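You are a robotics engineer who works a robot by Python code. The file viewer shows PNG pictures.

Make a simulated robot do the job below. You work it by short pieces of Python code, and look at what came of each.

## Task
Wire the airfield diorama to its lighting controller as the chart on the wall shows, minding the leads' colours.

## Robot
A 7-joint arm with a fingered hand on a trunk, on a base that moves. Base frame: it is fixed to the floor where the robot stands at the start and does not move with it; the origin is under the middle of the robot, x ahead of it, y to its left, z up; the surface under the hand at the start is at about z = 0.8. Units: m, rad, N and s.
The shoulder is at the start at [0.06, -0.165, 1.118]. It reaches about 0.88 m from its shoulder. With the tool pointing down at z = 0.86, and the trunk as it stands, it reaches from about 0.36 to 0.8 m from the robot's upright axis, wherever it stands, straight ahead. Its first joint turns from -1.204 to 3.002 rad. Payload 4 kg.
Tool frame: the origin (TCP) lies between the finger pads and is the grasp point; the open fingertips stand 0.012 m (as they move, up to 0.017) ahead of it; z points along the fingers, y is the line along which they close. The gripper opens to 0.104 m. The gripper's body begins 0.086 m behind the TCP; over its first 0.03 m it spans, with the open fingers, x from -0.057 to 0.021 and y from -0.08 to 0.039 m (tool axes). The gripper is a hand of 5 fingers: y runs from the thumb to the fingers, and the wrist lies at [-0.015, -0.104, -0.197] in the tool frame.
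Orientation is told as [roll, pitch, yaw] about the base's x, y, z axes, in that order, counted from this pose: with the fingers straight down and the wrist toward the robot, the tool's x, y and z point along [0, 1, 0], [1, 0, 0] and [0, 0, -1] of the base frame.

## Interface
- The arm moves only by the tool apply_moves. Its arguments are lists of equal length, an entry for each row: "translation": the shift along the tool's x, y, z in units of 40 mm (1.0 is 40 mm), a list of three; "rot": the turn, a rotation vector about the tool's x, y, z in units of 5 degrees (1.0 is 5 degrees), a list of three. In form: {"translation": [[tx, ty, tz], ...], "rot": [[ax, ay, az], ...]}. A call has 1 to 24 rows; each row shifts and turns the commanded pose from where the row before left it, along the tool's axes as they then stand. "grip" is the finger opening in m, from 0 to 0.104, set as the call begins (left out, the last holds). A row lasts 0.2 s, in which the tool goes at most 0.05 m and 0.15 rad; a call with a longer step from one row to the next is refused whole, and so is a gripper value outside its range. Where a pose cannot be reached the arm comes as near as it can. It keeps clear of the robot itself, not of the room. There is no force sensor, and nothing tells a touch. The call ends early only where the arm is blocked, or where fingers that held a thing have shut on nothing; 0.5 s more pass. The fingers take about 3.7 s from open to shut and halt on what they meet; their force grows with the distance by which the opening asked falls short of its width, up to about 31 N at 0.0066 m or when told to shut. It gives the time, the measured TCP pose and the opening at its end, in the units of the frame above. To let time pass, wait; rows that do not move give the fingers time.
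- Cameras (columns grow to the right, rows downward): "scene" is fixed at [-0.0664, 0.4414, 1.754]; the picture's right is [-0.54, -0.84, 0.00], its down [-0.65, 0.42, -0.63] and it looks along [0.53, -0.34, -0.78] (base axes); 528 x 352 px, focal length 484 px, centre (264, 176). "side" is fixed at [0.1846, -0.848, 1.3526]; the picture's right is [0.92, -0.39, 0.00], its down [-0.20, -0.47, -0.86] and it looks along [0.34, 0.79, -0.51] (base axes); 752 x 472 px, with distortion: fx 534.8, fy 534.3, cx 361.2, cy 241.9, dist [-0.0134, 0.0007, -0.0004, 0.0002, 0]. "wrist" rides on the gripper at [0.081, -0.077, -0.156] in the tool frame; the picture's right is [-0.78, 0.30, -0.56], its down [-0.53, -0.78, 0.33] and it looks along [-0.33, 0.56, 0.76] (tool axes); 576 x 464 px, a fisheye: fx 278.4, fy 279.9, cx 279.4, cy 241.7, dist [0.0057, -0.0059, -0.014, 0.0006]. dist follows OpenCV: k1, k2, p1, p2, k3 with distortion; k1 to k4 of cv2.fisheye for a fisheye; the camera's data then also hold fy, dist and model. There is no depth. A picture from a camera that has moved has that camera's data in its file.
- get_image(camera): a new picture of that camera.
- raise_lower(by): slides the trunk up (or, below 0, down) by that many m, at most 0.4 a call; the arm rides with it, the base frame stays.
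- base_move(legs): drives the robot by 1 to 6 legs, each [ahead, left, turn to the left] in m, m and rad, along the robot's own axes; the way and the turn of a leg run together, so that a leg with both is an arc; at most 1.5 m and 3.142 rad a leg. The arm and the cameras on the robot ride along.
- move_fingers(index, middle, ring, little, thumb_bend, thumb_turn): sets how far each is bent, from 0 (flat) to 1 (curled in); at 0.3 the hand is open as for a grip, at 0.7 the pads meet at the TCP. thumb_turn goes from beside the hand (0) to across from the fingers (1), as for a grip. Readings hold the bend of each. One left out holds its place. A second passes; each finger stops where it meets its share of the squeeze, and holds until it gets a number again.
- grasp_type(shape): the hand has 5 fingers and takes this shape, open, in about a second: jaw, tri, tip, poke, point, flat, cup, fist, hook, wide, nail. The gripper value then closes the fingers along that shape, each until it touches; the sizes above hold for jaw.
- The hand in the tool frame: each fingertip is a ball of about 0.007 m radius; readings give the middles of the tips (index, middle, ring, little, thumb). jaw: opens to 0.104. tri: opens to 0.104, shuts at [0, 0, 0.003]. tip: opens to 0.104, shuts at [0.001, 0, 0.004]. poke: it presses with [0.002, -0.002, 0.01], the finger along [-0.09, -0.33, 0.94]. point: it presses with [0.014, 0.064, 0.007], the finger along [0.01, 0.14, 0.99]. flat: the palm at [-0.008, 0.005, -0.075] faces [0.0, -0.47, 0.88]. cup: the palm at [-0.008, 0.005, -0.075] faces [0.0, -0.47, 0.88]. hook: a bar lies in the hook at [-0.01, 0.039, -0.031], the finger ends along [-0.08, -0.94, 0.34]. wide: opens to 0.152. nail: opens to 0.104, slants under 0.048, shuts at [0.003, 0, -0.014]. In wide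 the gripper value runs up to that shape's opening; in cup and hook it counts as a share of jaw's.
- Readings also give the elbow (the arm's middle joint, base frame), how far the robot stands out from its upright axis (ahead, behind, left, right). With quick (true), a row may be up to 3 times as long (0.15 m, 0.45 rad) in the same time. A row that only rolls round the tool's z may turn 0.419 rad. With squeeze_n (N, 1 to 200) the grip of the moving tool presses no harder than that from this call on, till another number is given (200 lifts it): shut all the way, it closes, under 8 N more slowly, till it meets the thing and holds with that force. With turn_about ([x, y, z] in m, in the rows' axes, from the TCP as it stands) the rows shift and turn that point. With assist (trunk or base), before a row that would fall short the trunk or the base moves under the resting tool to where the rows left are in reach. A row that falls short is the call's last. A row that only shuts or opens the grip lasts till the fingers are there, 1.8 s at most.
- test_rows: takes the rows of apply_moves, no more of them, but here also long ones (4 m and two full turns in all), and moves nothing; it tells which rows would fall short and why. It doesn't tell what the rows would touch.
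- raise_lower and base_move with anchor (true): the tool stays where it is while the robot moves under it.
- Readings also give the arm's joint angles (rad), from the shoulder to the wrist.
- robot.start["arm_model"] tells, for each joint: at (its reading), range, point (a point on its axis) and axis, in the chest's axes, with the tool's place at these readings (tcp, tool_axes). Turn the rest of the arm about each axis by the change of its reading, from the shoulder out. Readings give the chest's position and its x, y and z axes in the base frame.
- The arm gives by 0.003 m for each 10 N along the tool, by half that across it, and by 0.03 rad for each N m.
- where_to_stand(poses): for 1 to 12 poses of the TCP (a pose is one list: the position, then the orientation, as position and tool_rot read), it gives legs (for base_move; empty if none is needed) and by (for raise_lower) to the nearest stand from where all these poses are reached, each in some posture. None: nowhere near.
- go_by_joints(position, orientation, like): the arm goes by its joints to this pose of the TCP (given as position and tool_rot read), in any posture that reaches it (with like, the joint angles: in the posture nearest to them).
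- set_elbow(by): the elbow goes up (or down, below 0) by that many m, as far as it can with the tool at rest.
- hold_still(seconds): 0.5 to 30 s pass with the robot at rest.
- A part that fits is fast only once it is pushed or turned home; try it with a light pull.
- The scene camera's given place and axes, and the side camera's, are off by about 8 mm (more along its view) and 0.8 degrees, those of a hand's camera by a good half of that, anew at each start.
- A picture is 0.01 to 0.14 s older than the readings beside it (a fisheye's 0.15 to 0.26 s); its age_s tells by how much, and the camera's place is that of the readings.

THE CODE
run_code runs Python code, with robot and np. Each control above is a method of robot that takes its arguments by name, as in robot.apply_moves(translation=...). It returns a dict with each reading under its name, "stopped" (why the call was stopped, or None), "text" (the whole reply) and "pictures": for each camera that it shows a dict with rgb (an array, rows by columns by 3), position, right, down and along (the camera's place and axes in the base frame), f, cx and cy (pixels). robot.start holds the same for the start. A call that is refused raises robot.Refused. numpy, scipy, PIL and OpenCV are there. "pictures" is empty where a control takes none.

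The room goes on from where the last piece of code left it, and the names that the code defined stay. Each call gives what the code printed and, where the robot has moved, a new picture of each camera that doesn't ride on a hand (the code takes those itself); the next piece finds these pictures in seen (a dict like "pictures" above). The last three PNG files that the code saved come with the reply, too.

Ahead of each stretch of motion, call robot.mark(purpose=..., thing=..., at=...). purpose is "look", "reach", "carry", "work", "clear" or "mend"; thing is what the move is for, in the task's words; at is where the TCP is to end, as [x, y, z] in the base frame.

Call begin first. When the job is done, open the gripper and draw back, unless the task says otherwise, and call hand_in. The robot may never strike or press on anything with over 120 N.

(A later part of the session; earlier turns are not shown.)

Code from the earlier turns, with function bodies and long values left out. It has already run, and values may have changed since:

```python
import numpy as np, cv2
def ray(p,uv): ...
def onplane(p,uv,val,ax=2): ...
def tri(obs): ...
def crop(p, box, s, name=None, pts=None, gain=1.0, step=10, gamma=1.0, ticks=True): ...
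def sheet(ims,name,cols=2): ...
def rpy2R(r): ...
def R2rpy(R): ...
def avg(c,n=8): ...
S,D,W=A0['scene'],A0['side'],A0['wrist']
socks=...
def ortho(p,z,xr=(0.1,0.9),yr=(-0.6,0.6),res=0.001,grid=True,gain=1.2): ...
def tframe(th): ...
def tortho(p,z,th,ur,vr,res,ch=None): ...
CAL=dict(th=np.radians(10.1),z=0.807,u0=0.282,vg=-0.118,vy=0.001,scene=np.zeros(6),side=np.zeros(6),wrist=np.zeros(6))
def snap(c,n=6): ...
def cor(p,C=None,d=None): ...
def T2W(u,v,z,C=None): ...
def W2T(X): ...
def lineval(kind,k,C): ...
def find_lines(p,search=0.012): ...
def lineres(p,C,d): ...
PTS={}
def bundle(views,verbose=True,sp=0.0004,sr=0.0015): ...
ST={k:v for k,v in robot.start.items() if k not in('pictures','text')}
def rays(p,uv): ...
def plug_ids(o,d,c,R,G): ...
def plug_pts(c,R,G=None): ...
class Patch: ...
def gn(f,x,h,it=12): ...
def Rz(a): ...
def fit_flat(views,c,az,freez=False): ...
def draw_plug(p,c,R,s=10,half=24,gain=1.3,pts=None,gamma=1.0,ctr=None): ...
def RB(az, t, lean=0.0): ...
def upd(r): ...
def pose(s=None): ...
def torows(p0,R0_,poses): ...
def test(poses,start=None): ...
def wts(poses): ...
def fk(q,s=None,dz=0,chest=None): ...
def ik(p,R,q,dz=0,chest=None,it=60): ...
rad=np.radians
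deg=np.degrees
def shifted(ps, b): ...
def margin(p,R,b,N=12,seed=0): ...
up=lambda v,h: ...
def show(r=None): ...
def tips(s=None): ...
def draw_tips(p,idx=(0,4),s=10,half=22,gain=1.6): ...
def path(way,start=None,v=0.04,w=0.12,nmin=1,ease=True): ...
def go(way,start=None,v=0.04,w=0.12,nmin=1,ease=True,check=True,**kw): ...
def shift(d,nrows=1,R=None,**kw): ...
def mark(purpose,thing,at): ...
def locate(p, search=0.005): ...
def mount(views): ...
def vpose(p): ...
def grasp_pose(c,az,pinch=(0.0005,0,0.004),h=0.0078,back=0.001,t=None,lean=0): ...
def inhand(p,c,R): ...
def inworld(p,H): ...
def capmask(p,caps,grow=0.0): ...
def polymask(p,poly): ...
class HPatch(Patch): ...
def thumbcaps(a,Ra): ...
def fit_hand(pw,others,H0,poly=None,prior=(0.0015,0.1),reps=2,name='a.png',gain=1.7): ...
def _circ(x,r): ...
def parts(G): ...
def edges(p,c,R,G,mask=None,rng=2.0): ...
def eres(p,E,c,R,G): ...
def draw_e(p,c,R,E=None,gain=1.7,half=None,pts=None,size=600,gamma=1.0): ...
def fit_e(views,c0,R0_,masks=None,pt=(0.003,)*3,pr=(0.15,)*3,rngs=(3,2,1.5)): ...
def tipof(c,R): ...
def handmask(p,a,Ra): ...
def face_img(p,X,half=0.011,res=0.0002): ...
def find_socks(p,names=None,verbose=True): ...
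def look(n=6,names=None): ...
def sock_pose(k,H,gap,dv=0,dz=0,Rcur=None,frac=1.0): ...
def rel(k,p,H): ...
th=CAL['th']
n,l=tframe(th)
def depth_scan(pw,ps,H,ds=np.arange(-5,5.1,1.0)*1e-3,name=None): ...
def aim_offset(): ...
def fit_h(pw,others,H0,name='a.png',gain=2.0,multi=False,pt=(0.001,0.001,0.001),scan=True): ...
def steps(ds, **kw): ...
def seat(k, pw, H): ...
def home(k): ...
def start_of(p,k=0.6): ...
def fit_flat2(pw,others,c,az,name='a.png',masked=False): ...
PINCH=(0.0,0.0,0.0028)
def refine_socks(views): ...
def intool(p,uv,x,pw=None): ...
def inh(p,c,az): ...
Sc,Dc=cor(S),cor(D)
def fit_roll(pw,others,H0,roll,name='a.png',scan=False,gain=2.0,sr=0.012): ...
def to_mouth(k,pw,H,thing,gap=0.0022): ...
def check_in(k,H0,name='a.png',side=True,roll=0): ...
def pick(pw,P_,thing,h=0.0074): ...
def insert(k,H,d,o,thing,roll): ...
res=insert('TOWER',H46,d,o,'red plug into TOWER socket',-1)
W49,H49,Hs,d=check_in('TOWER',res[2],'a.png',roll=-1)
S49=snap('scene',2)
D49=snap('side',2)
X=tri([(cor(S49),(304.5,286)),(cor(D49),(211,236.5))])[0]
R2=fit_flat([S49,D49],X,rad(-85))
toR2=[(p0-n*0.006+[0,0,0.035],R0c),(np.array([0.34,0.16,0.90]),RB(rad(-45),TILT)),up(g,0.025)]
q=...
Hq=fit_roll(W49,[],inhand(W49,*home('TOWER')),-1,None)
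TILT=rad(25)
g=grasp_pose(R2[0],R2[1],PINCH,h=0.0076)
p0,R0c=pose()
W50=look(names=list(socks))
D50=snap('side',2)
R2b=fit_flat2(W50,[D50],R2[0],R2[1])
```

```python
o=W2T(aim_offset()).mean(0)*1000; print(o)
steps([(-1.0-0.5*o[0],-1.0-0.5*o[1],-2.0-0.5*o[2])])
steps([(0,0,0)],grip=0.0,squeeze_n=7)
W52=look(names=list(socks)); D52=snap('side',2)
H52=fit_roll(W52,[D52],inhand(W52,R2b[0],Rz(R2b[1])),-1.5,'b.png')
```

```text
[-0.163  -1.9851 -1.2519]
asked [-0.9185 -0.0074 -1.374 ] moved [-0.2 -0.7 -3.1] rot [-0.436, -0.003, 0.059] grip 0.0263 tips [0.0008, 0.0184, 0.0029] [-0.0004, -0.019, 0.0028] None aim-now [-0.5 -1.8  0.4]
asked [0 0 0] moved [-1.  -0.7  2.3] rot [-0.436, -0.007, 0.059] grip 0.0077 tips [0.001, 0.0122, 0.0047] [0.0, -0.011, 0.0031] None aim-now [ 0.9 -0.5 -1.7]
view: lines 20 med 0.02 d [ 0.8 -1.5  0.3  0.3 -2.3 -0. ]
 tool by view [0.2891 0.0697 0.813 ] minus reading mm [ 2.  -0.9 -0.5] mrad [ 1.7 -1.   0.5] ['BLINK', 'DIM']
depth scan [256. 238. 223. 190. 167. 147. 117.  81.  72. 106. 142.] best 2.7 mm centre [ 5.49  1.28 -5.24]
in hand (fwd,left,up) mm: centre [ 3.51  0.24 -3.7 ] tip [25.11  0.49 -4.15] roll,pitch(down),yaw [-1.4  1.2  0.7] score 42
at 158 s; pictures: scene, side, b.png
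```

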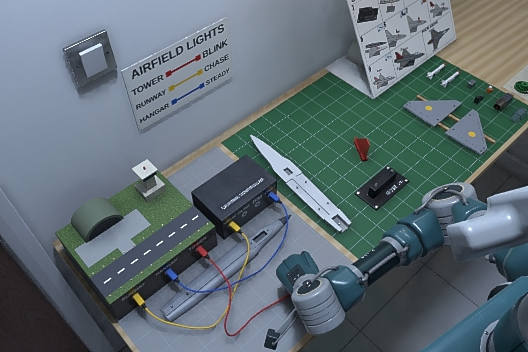

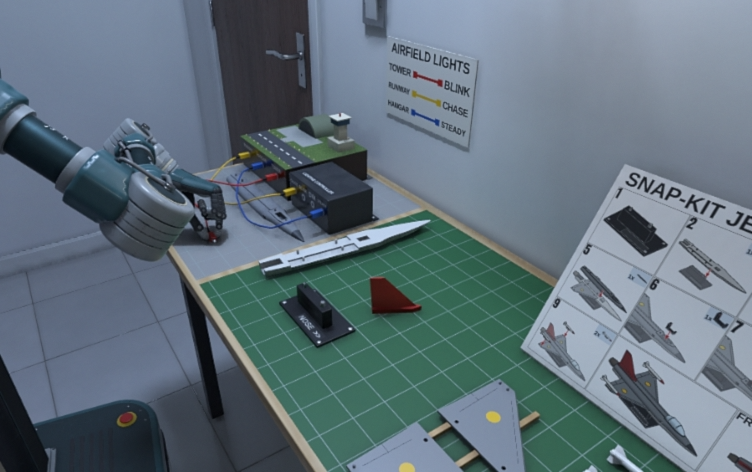

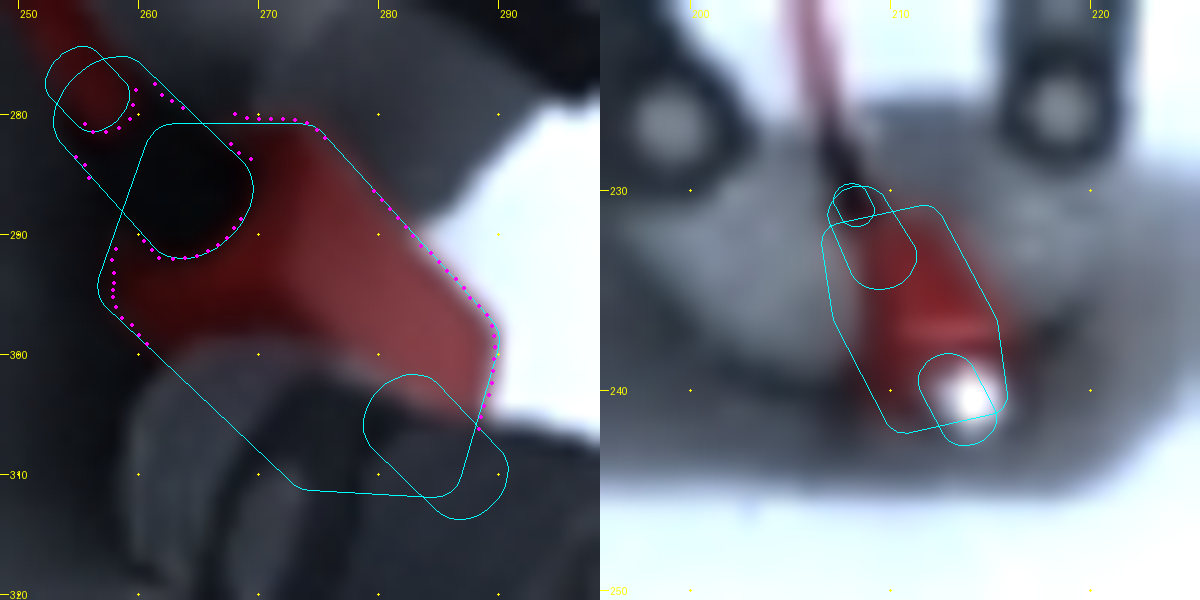

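```python
a,Ra=vpose(W52); tg=sock_pose('BLINK',H52,0.013)
mark('carry','red lead to BLINK socket',tg[0])
go([(a+[0.008,0,0.028],Rz(rad(4))@Ra),(np.array([0.34,0.12,0.862]),RB(rad(-45),TILT)),(tg[0]-n*0.02+[0,0,0.004],tg[1]),tg],start=start_of(W52,1.0),v=0.02,grip=0.0,squeeze_n=13); show()
W53=look(names=list(socks)); D53=snap('side',2)
H53=fit_roll(W53,[D53],H52,-1); rel('BLINK',W53,H53)
crop(W53,(0,0,576,464),2,'b.png',ticks=False,gain=1.3)
```

```text
aim-now [ 0.9 -0.5 -1.7]
rows 18 t 162.1 at [0.4362 0.134  0.8487] err mm [-2.4  1.4 -2.1] rot err deg [-0.04  0.54  0.23] grip 0.0072 q [1.449, 0.658, -1.958, 1.611, 1.843, -0.387, -1.208]
{'stopped': None, 't': 162.1, 'position': [0.4362, 0.134, 0.8487], 'tool_rot': [-0.448, -0.001, 1.739], 'grip_width': 0.0072, 'bend': [0.65, 1.0, 1.0, 1.0, 0.67, 1.0], 'fingertips': [[0.001, 0.0122, 0.0047], [-0.0082, -0.0023, -0.0594], [-0.0249, -0.0037, -0.0654], [-0.0367, -0.0053, -0.0708], [0.0016, -0.0105, 0.0023]], 'joint angles': [1.449, 0.658, -1.958, 1.611, 1.843, -0.387, -1.208], 'robot x, y, heading': [-0.1287, 0.1497, -0.003]}
view: lines 32 med 0.05 d [-0.7 -0.7  1.8  0.5 -0.4  0.6]
 tool by view [0.4532 0.0541 0.8495] minus reading mm [ 0.3 -1.5  0.8] mrad [ 0.8 -0.4 -0.9] ['DIM']
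depth scan [236. 223. 205. 188. 173. 163. 161. 181. 209. 241. 273.] best 0.3 mm centre [ 4.06  0.48 -4.04]
in hand (fwd,left,up) mm: centre [ 3.81  0.35 -3.84] tip [25.4  -0.25 -3.65] roll,pitch(down),yaw [-1.  -0.5 -1.6] score 46
tip from socket (in, left, up) mm [-14.55  -0.41  -1.  ] yaw -2.1 pitch up 1.2
at 162 s; pictures: scene, side, a.png, b.png
```

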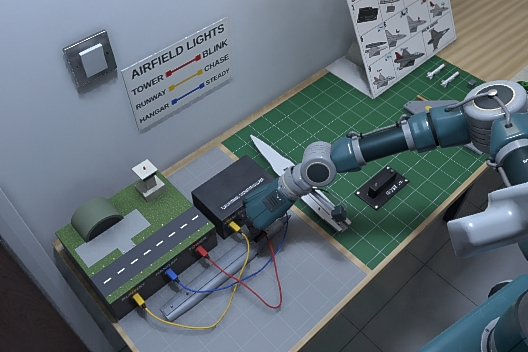

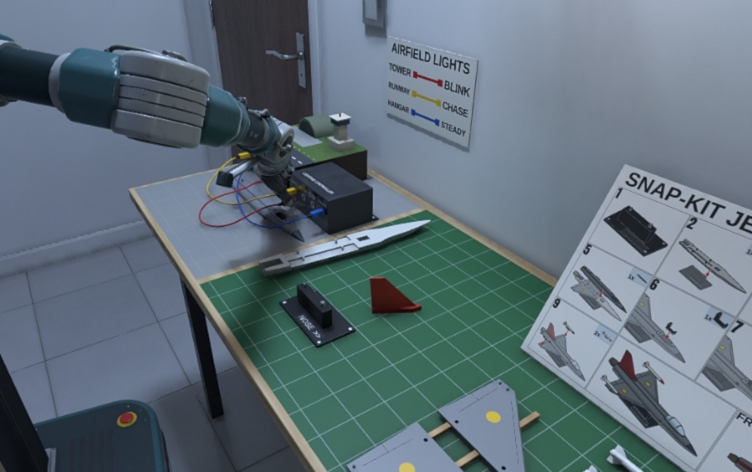

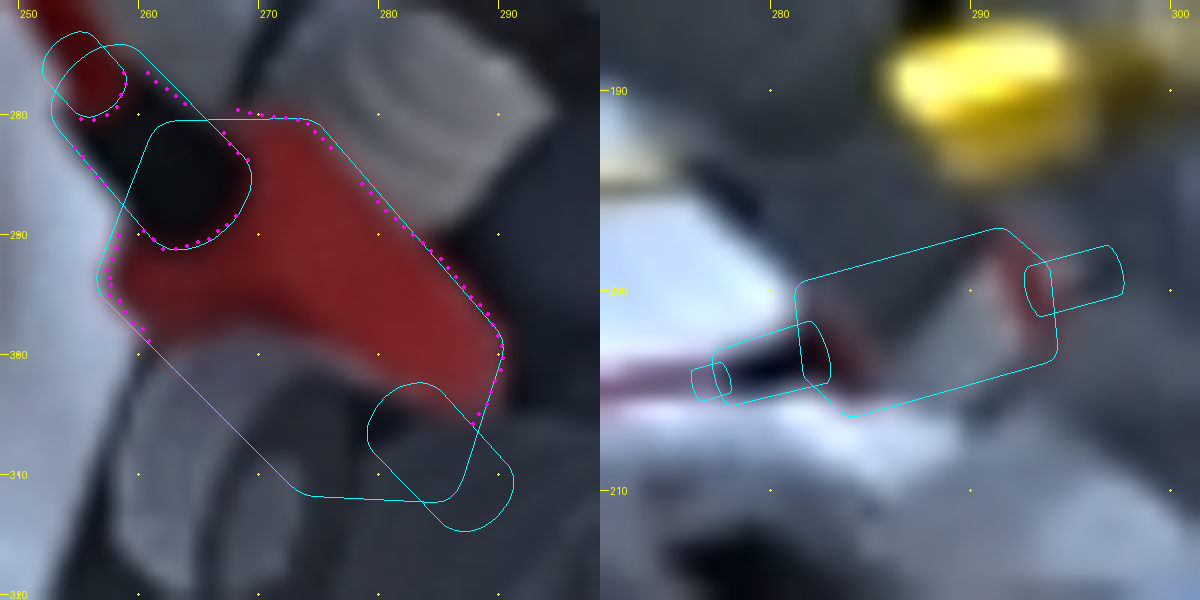

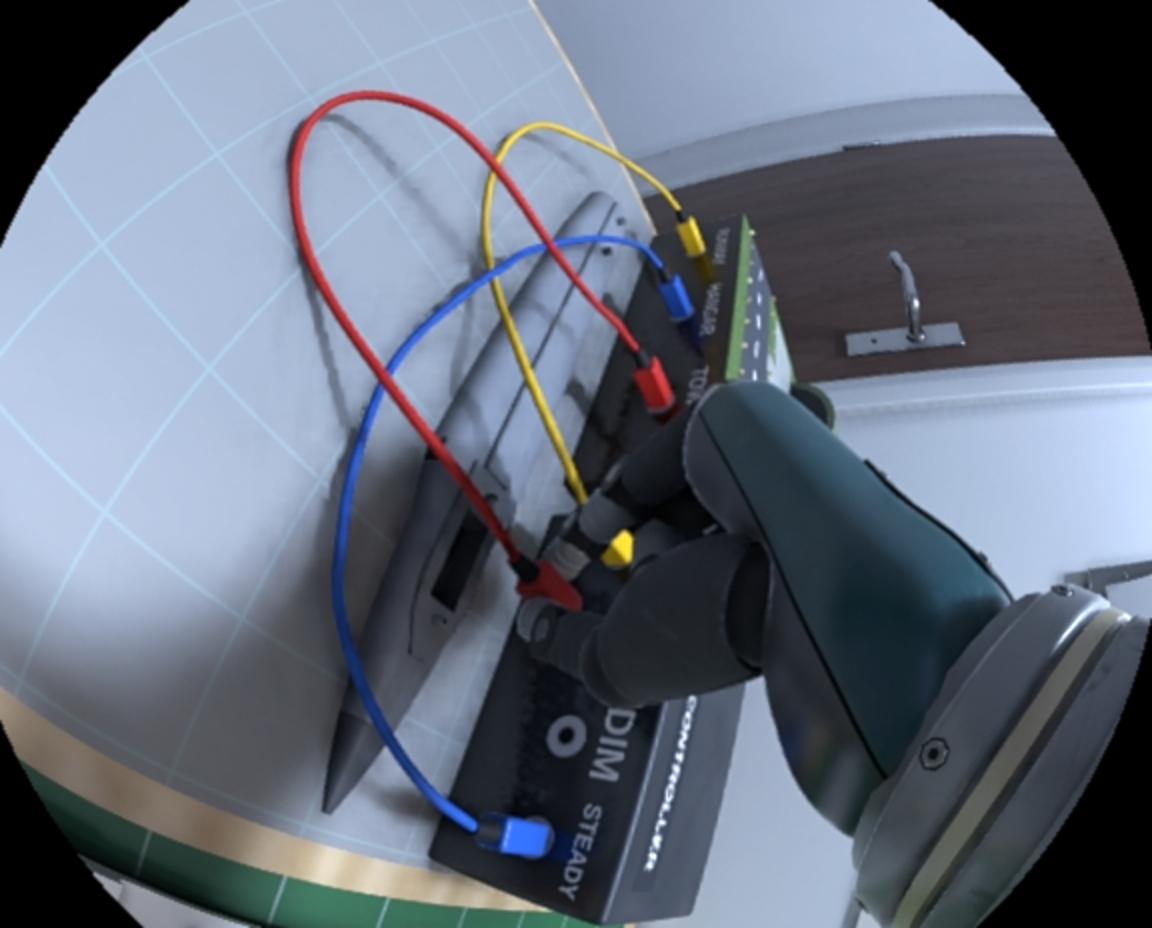

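```python
to_mouth('BLINK',W53,H53,'red lead to BLINK socket',gap=0.0025)
W54=look(names=list(socks)); D54=snap('side',2)
H54=fit_roll(W54,[D54],H53,-1,'c.png'); d=rel('BLINK',W54,H54); o=W2T(aim_offset()).mean(0)*1000; print('aim-now',o)
res=insert('BLINK',H54,d,o,'red plug into BLINK socket',-1)
```

```text
aim-now [-0.1 -0.6  0.9]
rows 5 t 163.5 at [0.447  0.1346 0.85  ] err mm [-1.8  0.5 -1.1] rot err deg [ 0.08 -0.07 -0.03] grip 0.0071 q [1.403, 0.641, -1.876, 1.538, 1.934, -0.483, -1.339]
view: lines 31 med 0.06 d [-1.3  0.8  0.  -0.  -0.4  0.9]
 tool by view [0.464  0.0547 0.8505] minus reading mm [0.3 0.4 0.5] mrad [-0.8 -0.3 -0.1] ['DIM']
depth scan [164. 146. 129. 117. 117. 126. 139. 159. 187. 212. 238.] best -1.4 mm centre [ 2.81 -0.17 -3.06]
in hand (fwd,left,up) mm: centre [ 3.85  0.38 -3.88] tip [25.45  0.01 -4.01] roll,pitch(down),yaw [-0.8  0.4 -1. ] score 49
tip from socket (in, left, up) mm [-3.83  1.38 -0.86] yaw 0.6 pitch up -0.8
aim-now [1.7525 0.8036 0.7135]
not lined up
at 164 s; pictures: scene, side, c.png
```

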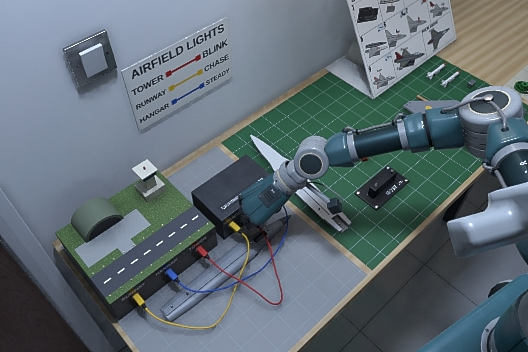

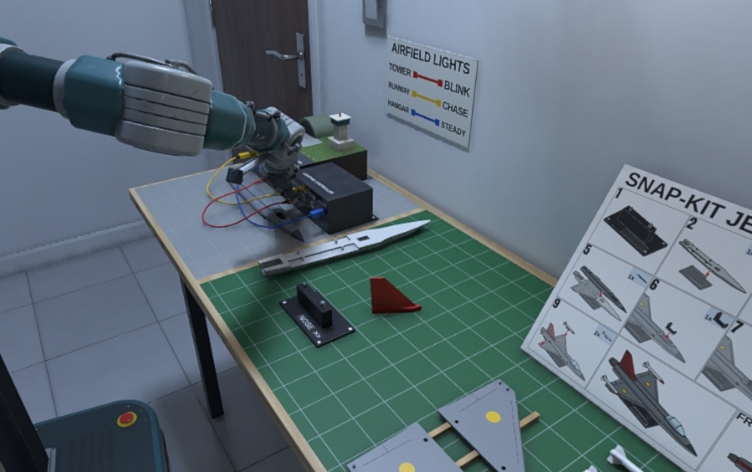

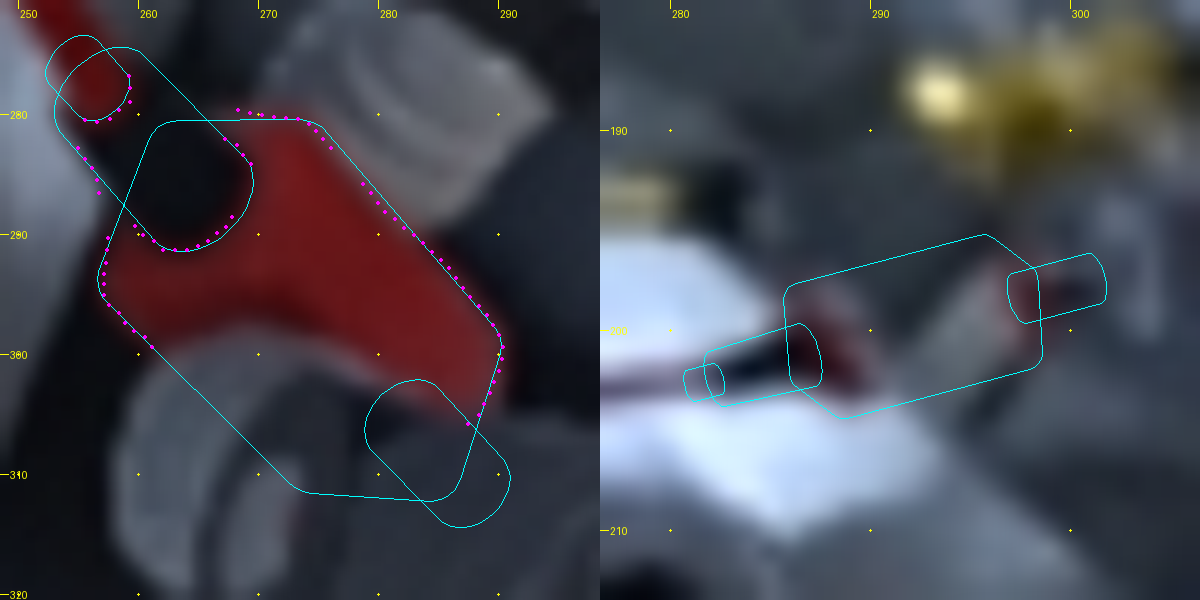

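```python
res=insert('BLINK',H54,np.array([-3.9,1.25,-0.65]),o,'red plug into BLINK socket',-1)
```

```text
asked [ 8.3238 -1.5911  0.3359] moved [ 8.2  0.2 -0.9] rot [-0.426, -0.002, 1.775] grip 0.0074 tips [0.0007, 0.0112, 0.0037] [0.002, -0.0102, 0.0021] None aim-now [ 1.5 -0.7  1.6]
view: lines 29 med 0.06 d [ 0.2 -0.3  0.3 -0.7  1.   1. ]
 tool by view [0.4711 0.0537 0.8496] minus reading mm [-0.7 -0.9  0.5] mrad [0.8 1.8 0.1] ['DIM']
in hand (fwd,left,up) mm: centre [ 3.32  1.   -4.27] tip [24.86  0.04 -2.99] roll,pitch(down),yaw [-1.6 -3.4 -2.6] score 51
tip from socket (in, left, up) mm [ 2.68  0.34 -0.88] yaw -0.9 pitch up 2.7
if on the axis: gap of body to face 7.7 mm, off axis [-0.27 -0.19] depth change -1.9
turn 4.087593328163108
asked [12.  -2.3 -0.8] moved [ 7.9 -1.5  1.3] rot [-0.421, -0.003, 1.778] grip 0.0082 tips [0.0054, 0.0105, 0.0045] [0.0042, -0.009, 0.002] None aim-now [ 5.3 -1.7 -0.4]
view: lines 27 med 0.06 d [-1.  -0.5  0.3  0.2  2.1 -0.7]
 tool by view [0.478  0.0523 0.8503] minus reading mm [-1.7 -0.8 -0.1] mrad [0.9 2.8 1. ] ['DIM']
in hand (fwd,left,up) mm: centre [ 1.41  2.18 -6.04] tip [22.88  1.97 -3.76] roll,pitch(down),yaw [-1.5 -6.1 -0.6] score 46
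tip from socket (in, left, up) mm [ 7.52  0.94 -1.  ] yaw 1.3 pitch up 5.0
if on the axis: gap of body to face 3.3 mm, off axis [-0.25 -0.18] depth change -2.6
at 167 s; pictures: scene, side, a.png, b.png
```

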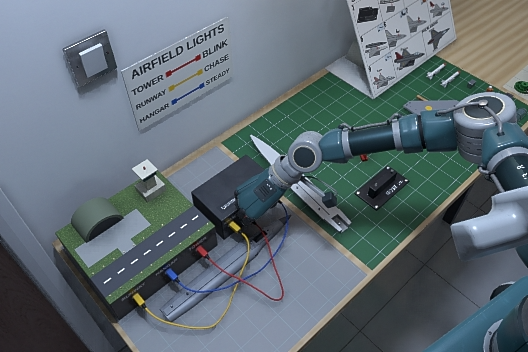

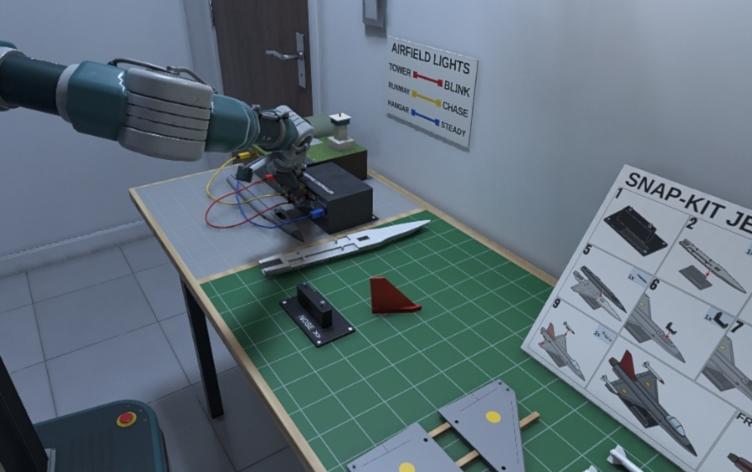

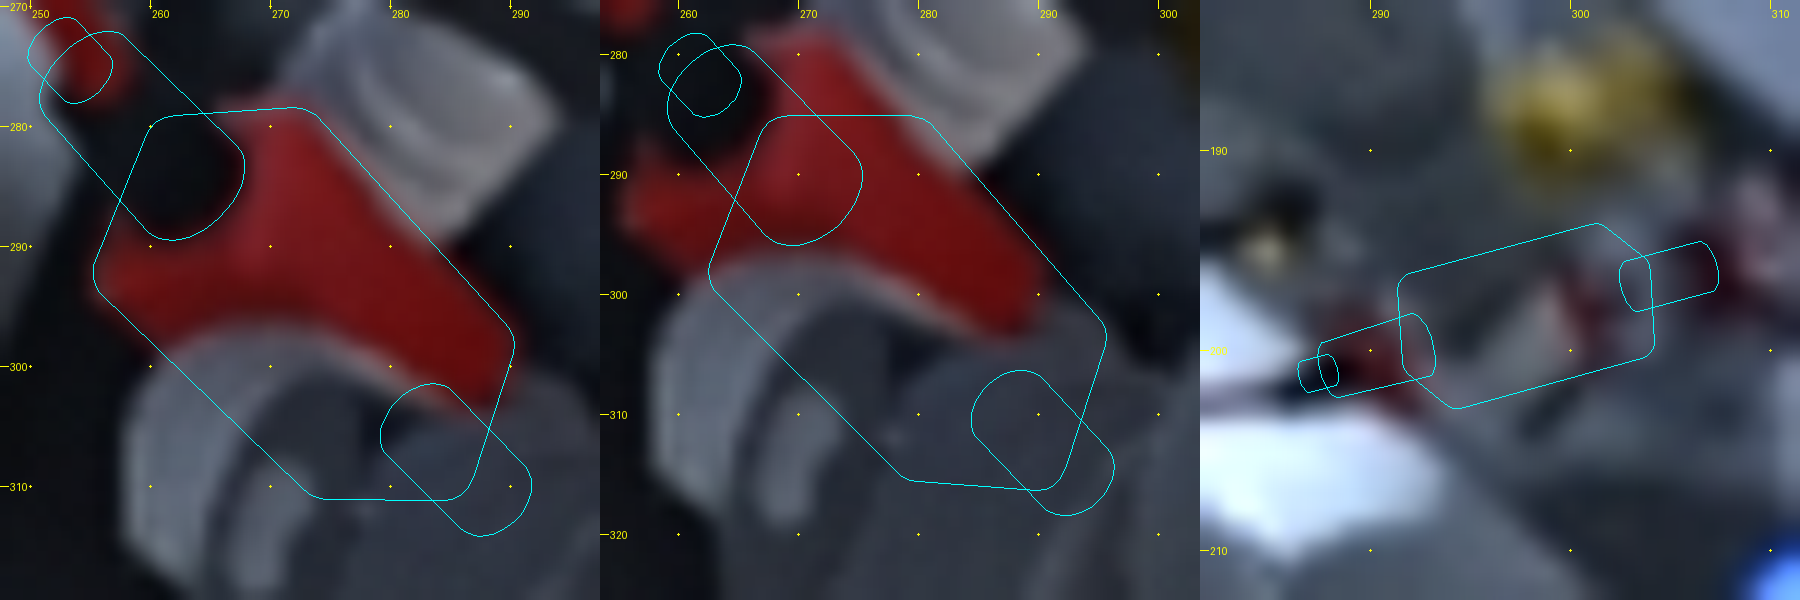

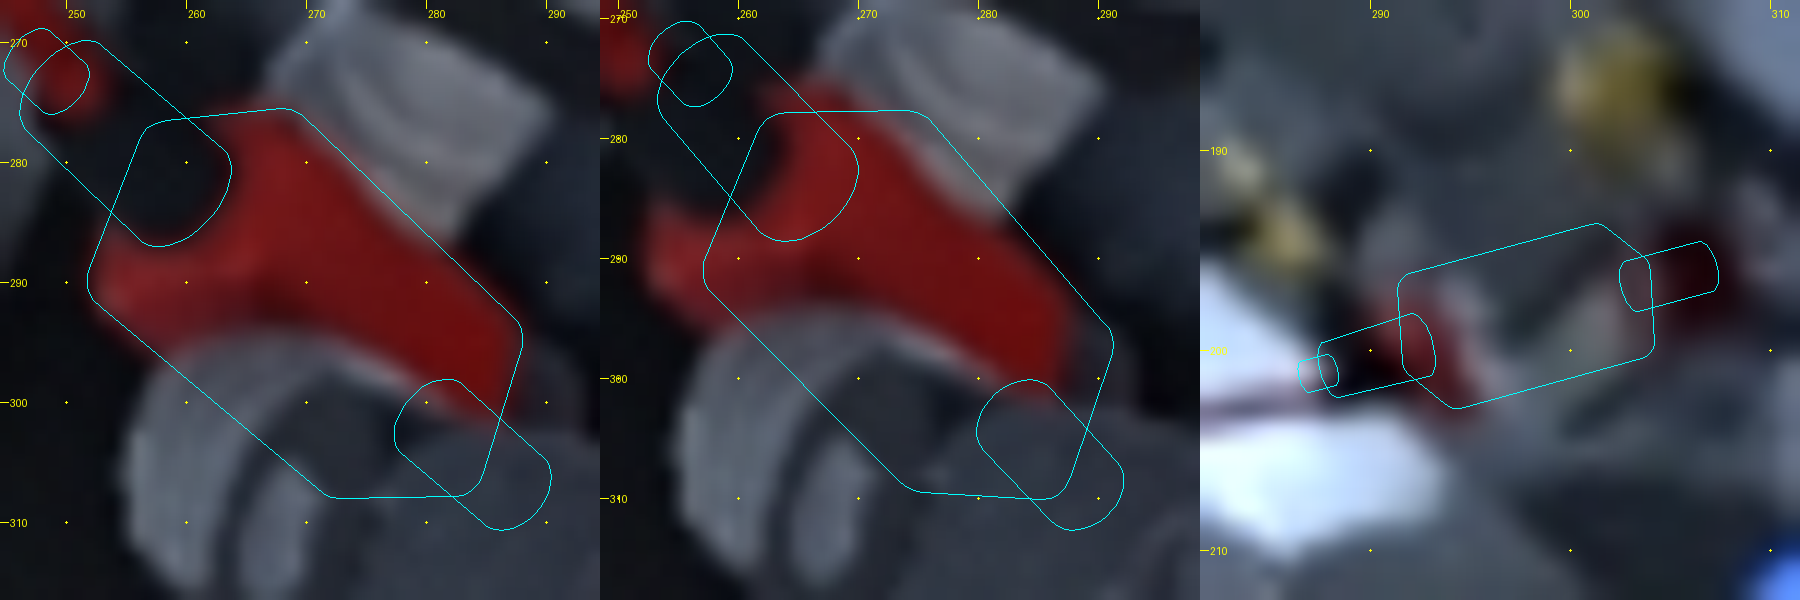

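```python
steps([(0.5,0,1.1),(1,0,0.9),(1.2,0,0.2),(1.1,0,0)])
W57,H57,Hs,d=check_in('BLINK',res[2],'b.png',roll=-1)
```

```text
asked [3.8 0.  2.2] moved [ 1.2 -0.6  0.6] rot [-0.418, -0.003, 1.779] grip 0.0083 tips [0.0053, 0.0118, 0.0043] [0.0042, -0.009, 0.002] None aim-now [ 7.7 -1.2  1.3]
view: lines 25 med 0.06 d [ 0.6  0.   0.9  0.5 -0.1  1.8]
 tool by view [0.4813 0.0527 0.8519] minus reading mm [0.4 0.2 0.9] mrad [ 2.3 -0.2  0.3] ['DIM']
in hand (fwd,left,up) mm: centre [-0.66  1.37 -4.97] tip [20.92  0.59 -4.9 ] roll,pitch(down),yaw [-2.2 -0.2 -2.1] score 43
tip from socket (in, left, up) mm [ 8.9  -0.12 -0.53] yaw -0.2 pitch up -0.8
if on the axis: gap of body to face 0.4 mm, off axis [-0.26 -0.19] depth change -0.4
at 168 s; pictures: scene, side, b.png
```

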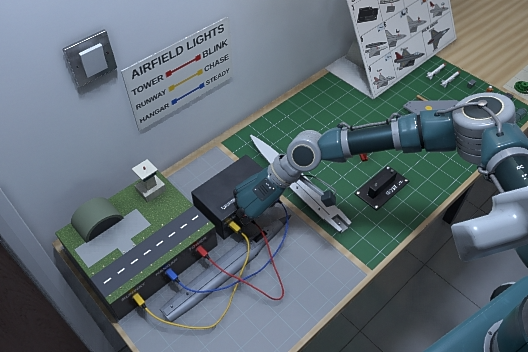

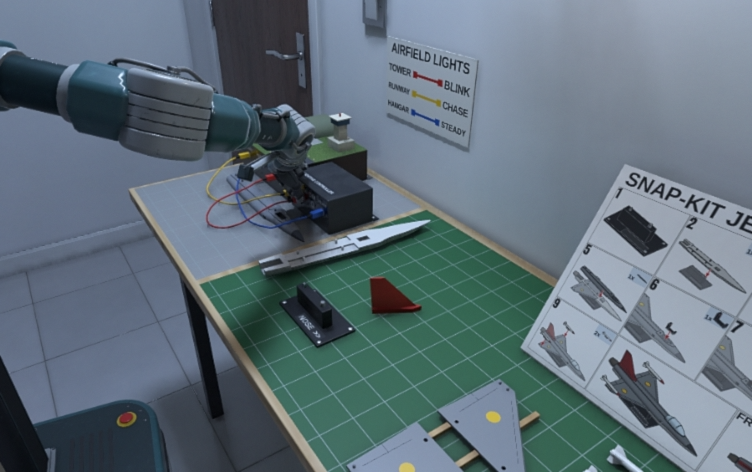

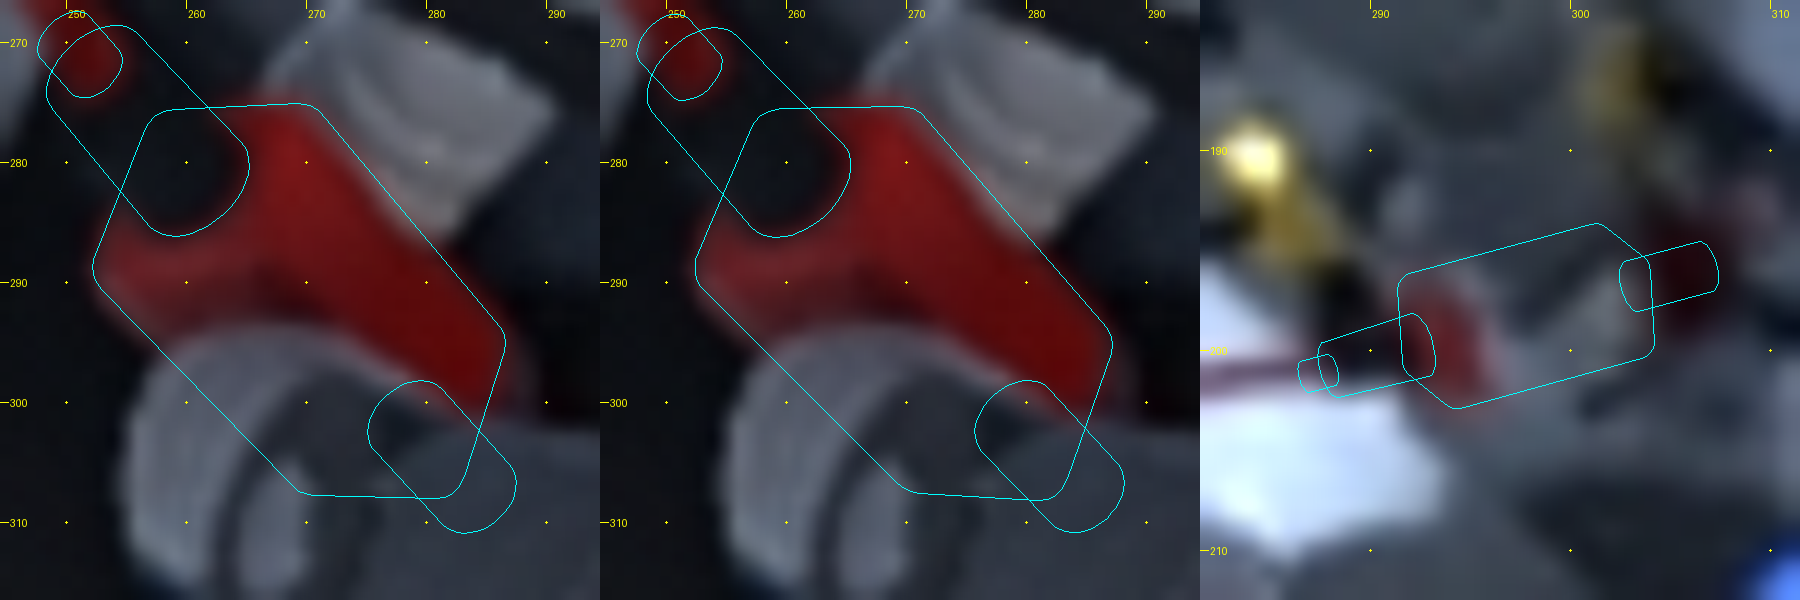

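```python
mark('work','light pull on red plug in BLINK',pose()[0]-n*0.004)
steps([(-3.5,0.4,-0.3),(-3.5,0.4,-0.3),(-3,0.3,-0.2),(-1.6,0,0),(-1.0,0,0)])
pw=look(names=list(socks)); H0_=inhand(pw,*home('BLINK'))
W58,H58,Hs,d=check_in('BLINK',H0_,'a.png',roll=-1)
```

```text
asked [-12.6   1.1  -0.8] moved [-4.1 -0.2 -0.2] rot [-0.43, -0.003, 1.773] grip 0.0075 tips [0.0023, 0.0121, 0.0038] [0.0004, -0.0097, 0.0015] None aim-now [-0.3  0.   0. ]
view: lines 26 med 0.06 d [0.1 0.9 0.2 2.2 3.1 0.5]
 tool by view [0.4769 0.052  0.8513] minus reading mm [ 0.2 -0.3  0.5] mrad [0.4 2.3 2. ] ['DIM']
view: lines 25 med 0.07 d [0.  0.9 0.2 2.3 2.8 0.5]
 tool by view [0.4769 0.052  0.8513] minus reading mm [ 0.1 -0.2  0.5] mrad [0.6 2.  2. ] ['DIM']
in hand (fwd,left,up) mm: centre [ 3.82  1.48 -4.56] tip [25.41  2.05 -4.92] roll,pitch(down),yaw [-2.2  0.9  1.5] score 40
tip from socket (in, left, up) mm [ 9.    0.72 -0.99] yaw 3.2 pitch up -1.4
if on the axis: gap of body to face 0.9 mm, off axis [-0.17 -0.12] depth change -1.3
at 169 s; pictures: scene, side, a.png
```

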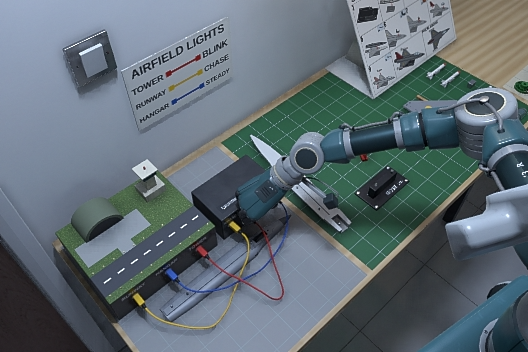

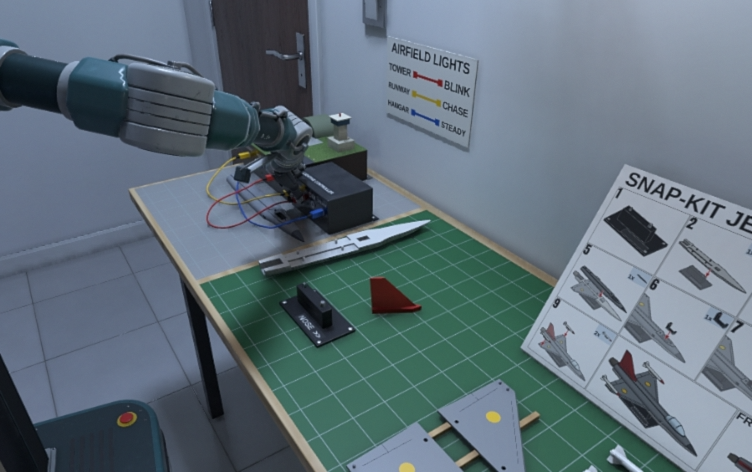

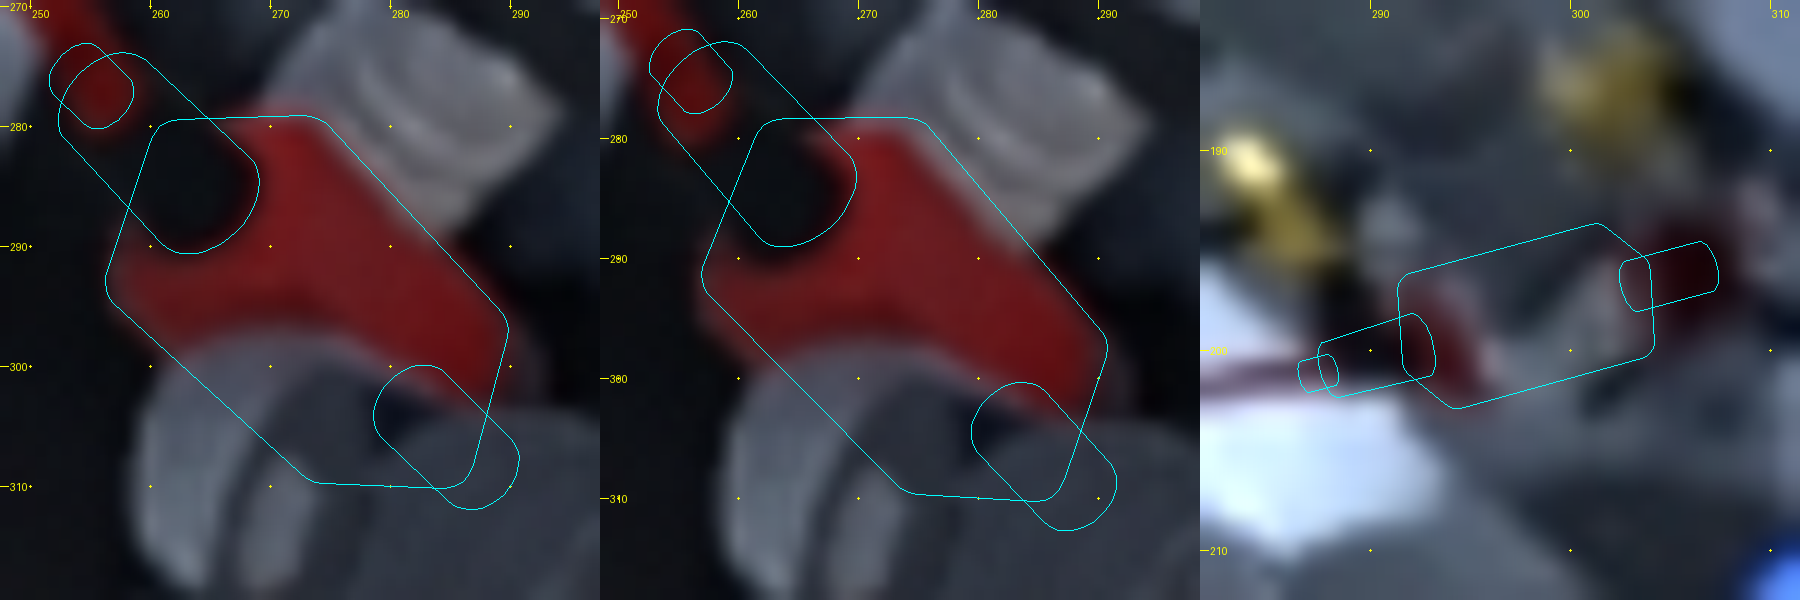

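```python
steps([(-1.2,0.5,0),(-1.1,0.3,0)])
W59,H59,Hs,d=check_in('BLINK',Hs,'a.png',roll=-1)
```

```text
asked [-2.3  0.8  0. ] moved [-1.5 -0.2 -0.2] rot [-0.431, -0.003, 1.773] grip 0.0078 tips [0.0007, 0.0125, 0.0037] [-0.0001, -0.0104, 0.002] None aim-now [-1.1  1.1  0.3]
view: lines 26 med 0.06 d [-0.2  0.4  0.8  0.3 -1.6  0.8]
 tool by view [0.476  0.0519 0.8511] minus reading mm [ 0.7 -0.2  0.5] mrad [0.1 0.4 1.1] ['DIM']
in hand (fwd,left,up) mm: centre [ 3.44  1.1  -3.35] tip [25.03  1.67 -4.05] roll,pitch(down),yaw [-2.1  1.9  1.5] score 39
tip from socket (in, left, up) mm [ 7.71  0.14 -0.32] yaw 3.1 pitch up -2.2
if on the axis: gap of body to face 1.2 mm, off axis [-0.18 -0.13] depth change 0.1
at 170 s; pictures: scene, side, a.png
```

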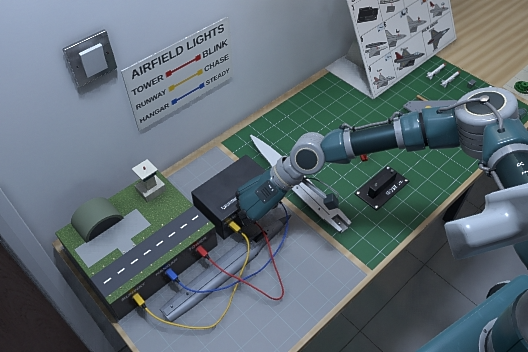

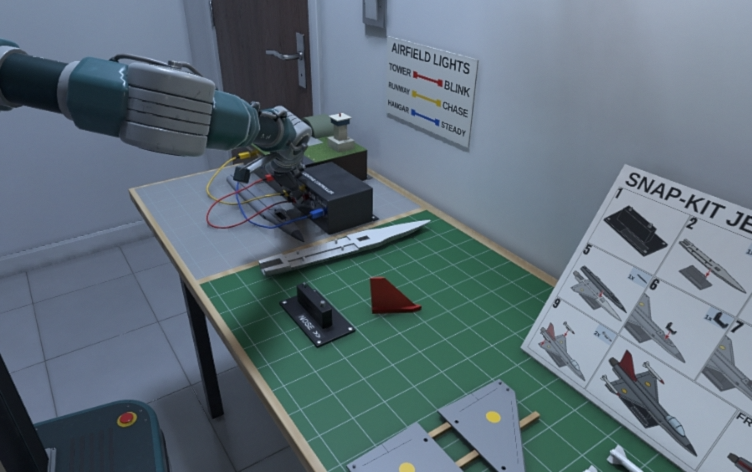

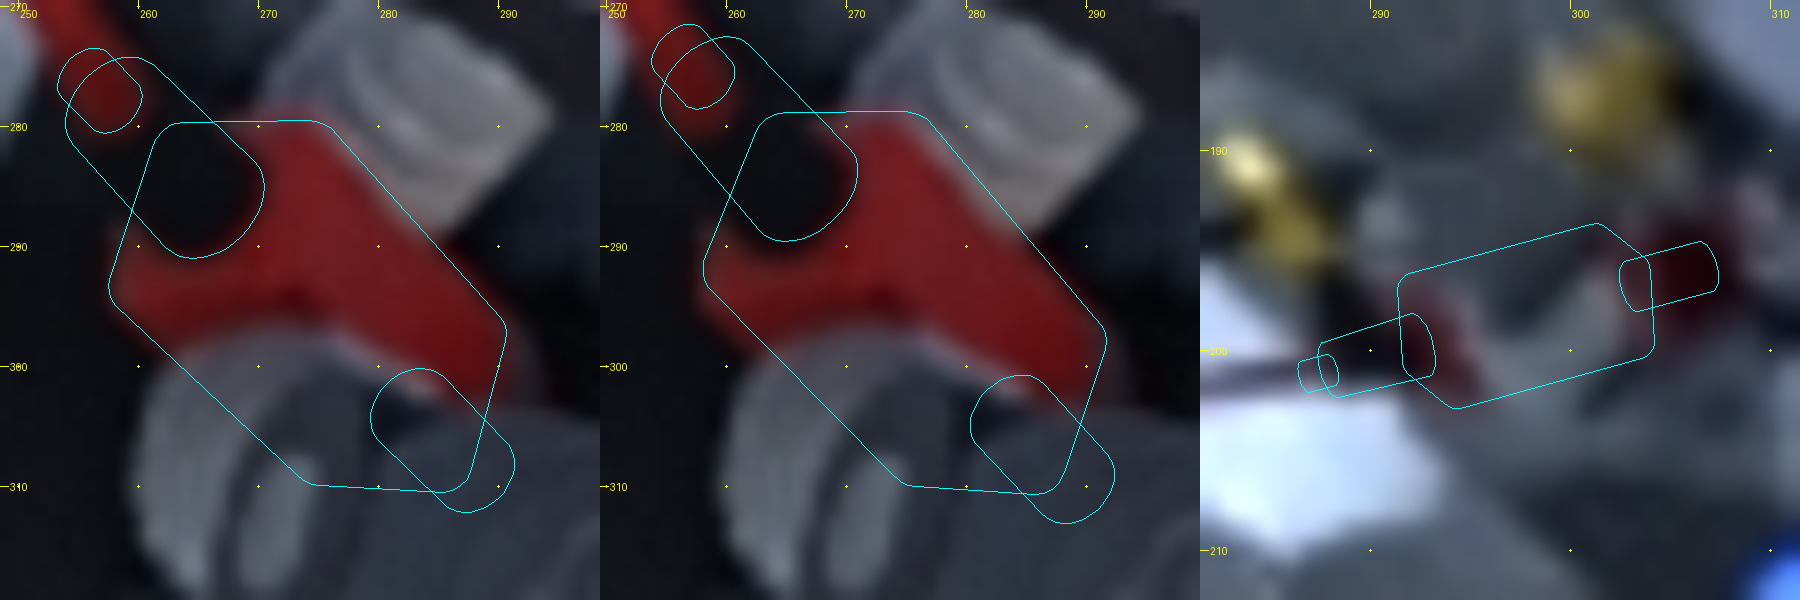

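```python
import inspect
print(pose())
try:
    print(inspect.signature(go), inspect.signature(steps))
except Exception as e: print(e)
p0,R0c=pose()
mark('clear','red plug in BLINK',[0.42,-0.1,1.03])
r=steps([(0,0,0)],grip=0.024)
print(r if not isinstance(r,dict) else r.get('text'))
print(pose())
```

```text
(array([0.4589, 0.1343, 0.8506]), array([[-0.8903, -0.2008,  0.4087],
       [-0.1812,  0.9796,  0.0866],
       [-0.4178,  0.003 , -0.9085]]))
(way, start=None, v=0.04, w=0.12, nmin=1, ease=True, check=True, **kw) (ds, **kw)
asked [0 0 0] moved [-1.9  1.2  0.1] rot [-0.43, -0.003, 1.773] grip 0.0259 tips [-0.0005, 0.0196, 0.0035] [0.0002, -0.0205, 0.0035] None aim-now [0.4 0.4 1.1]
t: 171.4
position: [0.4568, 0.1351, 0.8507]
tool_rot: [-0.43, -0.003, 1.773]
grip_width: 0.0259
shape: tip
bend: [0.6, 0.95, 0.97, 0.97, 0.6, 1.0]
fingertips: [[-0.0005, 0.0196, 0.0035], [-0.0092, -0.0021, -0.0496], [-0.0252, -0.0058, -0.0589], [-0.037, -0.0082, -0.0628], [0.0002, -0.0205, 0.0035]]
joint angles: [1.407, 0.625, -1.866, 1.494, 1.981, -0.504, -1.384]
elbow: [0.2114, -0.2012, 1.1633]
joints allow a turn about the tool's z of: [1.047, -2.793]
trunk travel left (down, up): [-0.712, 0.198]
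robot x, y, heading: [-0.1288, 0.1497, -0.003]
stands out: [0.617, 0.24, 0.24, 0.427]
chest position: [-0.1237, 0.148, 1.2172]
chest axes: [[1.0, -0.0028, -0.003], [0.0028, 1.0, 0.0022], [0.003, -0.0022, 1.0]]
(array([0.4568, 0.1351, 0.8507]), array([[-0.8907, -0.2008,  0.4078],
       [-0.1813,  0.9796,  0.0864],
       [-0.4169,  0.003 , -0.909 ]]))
at 171 s; pictures: scene, side
```

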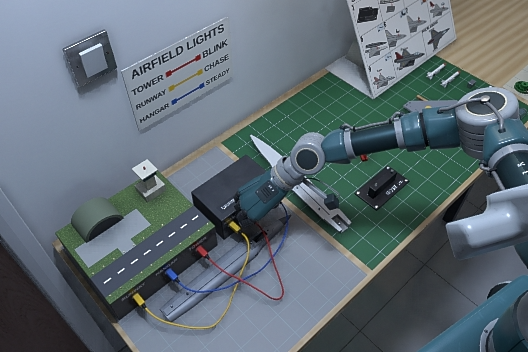

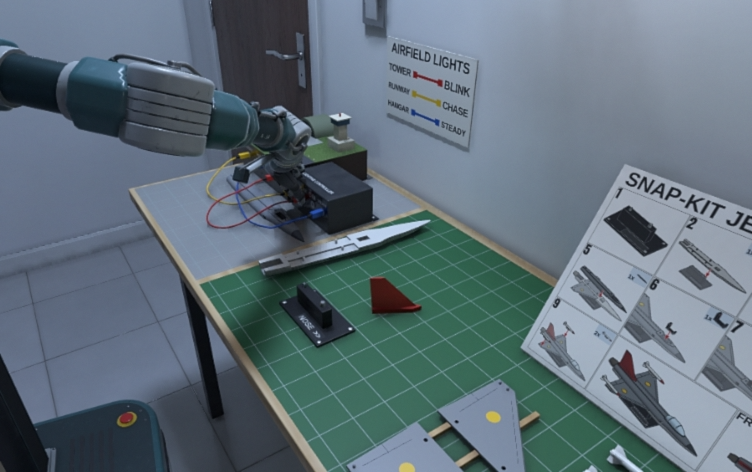

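```python
p0,R0c=pose()
r=go([(p0-n*0.006+[0,0,0.035],R0c),(p0-n*0.015+[0,0,0.09],R0c)])
print(pose()[0])
r=go([(np.array([0.40,-0.06,1.05]),RB(rad(-10),TILT))],grip=0.104)
print(r.get('text') if isinstance(r,dict) else r)
```

```text
rows 4 t 172.6 at [0.4439 0.1321 0.9407] err mm [ 1.9 -0.4  0. ] rot err deg [0. 0. 0.] grip 0.026 q [1.613, 0.702, -1.89, 1.67, 1.965, -0.576, -1.211]
[0.4439 0.1321 0.9407]
rows 7 t 175.0 at [ 0.4006 -0.0573  1.0516] err mm [0.6 2.7 1.6] rot err deg [-0.    0.31  0.21] grip 0.1032 q [1.906, 1.243, -1.895, 1.953, 1.859, -0.789, -0.942]
t: 175.0
position: [0.4006, -0.0573, 1.0516]
tool_rot: [-0.431, 0.001, 1.4]
grip_width: 0.1032
shape: tip
bend: [0.3, 0.93, 0.95, 0.96, 0.33, 0.97]
fingertips: [[0.0, 0.0585, 0.003], [-0.0092, -0.004, -0.0472], [-0.0251, -0.0076, -0.055], [-0.0372, -0.0076, -0.0615], [-0.0002, -0.0585, 0.0023]]
joint angles: [1.906, 1.243, -1.895, 1.953, 1.859, -0.789, -0.942]
elbow: [0.055, -0.3339, 1.2505]
joints allow a turn about the tool's z of: [2.967, -2.793]
trunk travel left (down, up): [-0.712, 0.198]
robot x, y, heading: [-0.1287, 0.1497, -0.003]
stands out: [0.567, 0.24, 0.24, 0.557]
chest position: [-0.1262, 0.1436, 1.2174]
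chest axes: [[1.0, -0.0027, -0.002], [0.0027, 1.0, 0.0034], [0.002, -0.0034, 1.0]]
at 175 s; pictures: scene, side
```

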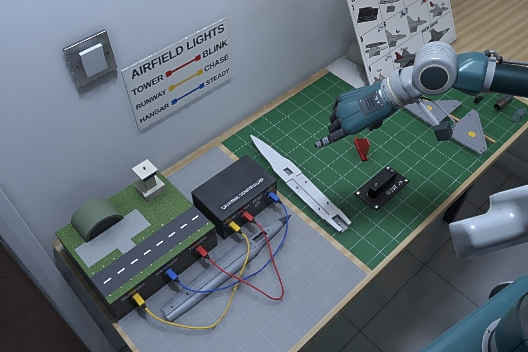

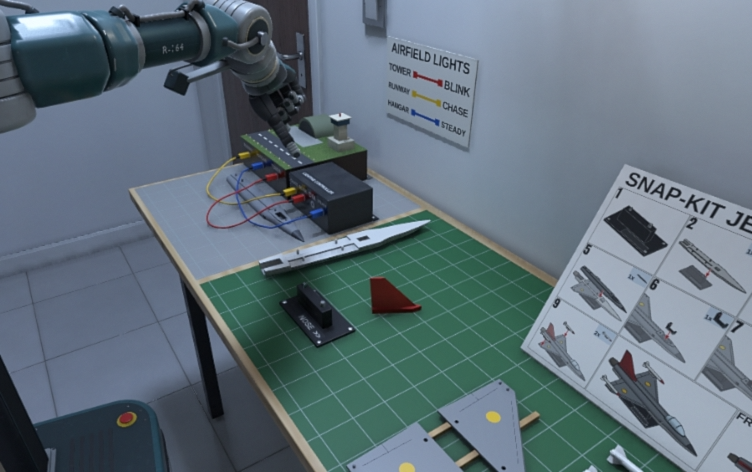

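```python
ks=('RUNWAY','HANGAR','TOWER','CHASE','BLINK','STEADY')
Sx=snap('scene',4); Dx=snap('side',4)
sheet([draw_e(Sx,*home(k),gain=1.6,size=450) for k in ks],'a.png',3)
sheet([draw_e(Dx,*home(k),gain=1.6,size=450) for k in ks],'b.png',3)
from PIL import Image
def im(c): 
    a=c['rgb'] if isinstance(c,dict) else c.rgb
    return Image.fromarray(np.clip(np.asarray(a,float),0,255).astype('uint8'))
W=Image.new('RGB',(1504,974))
W.paste(im(S).resize((752,502)),(0,0));W.paste(im(Sx).resize((752,502)),(752,0))
W.paste(im(D),(0,502));W.paste(im(Dx),(752,502));W.save('c.png')
```

```text
at 175 s; pictures: a.png, b.png, c.png
```

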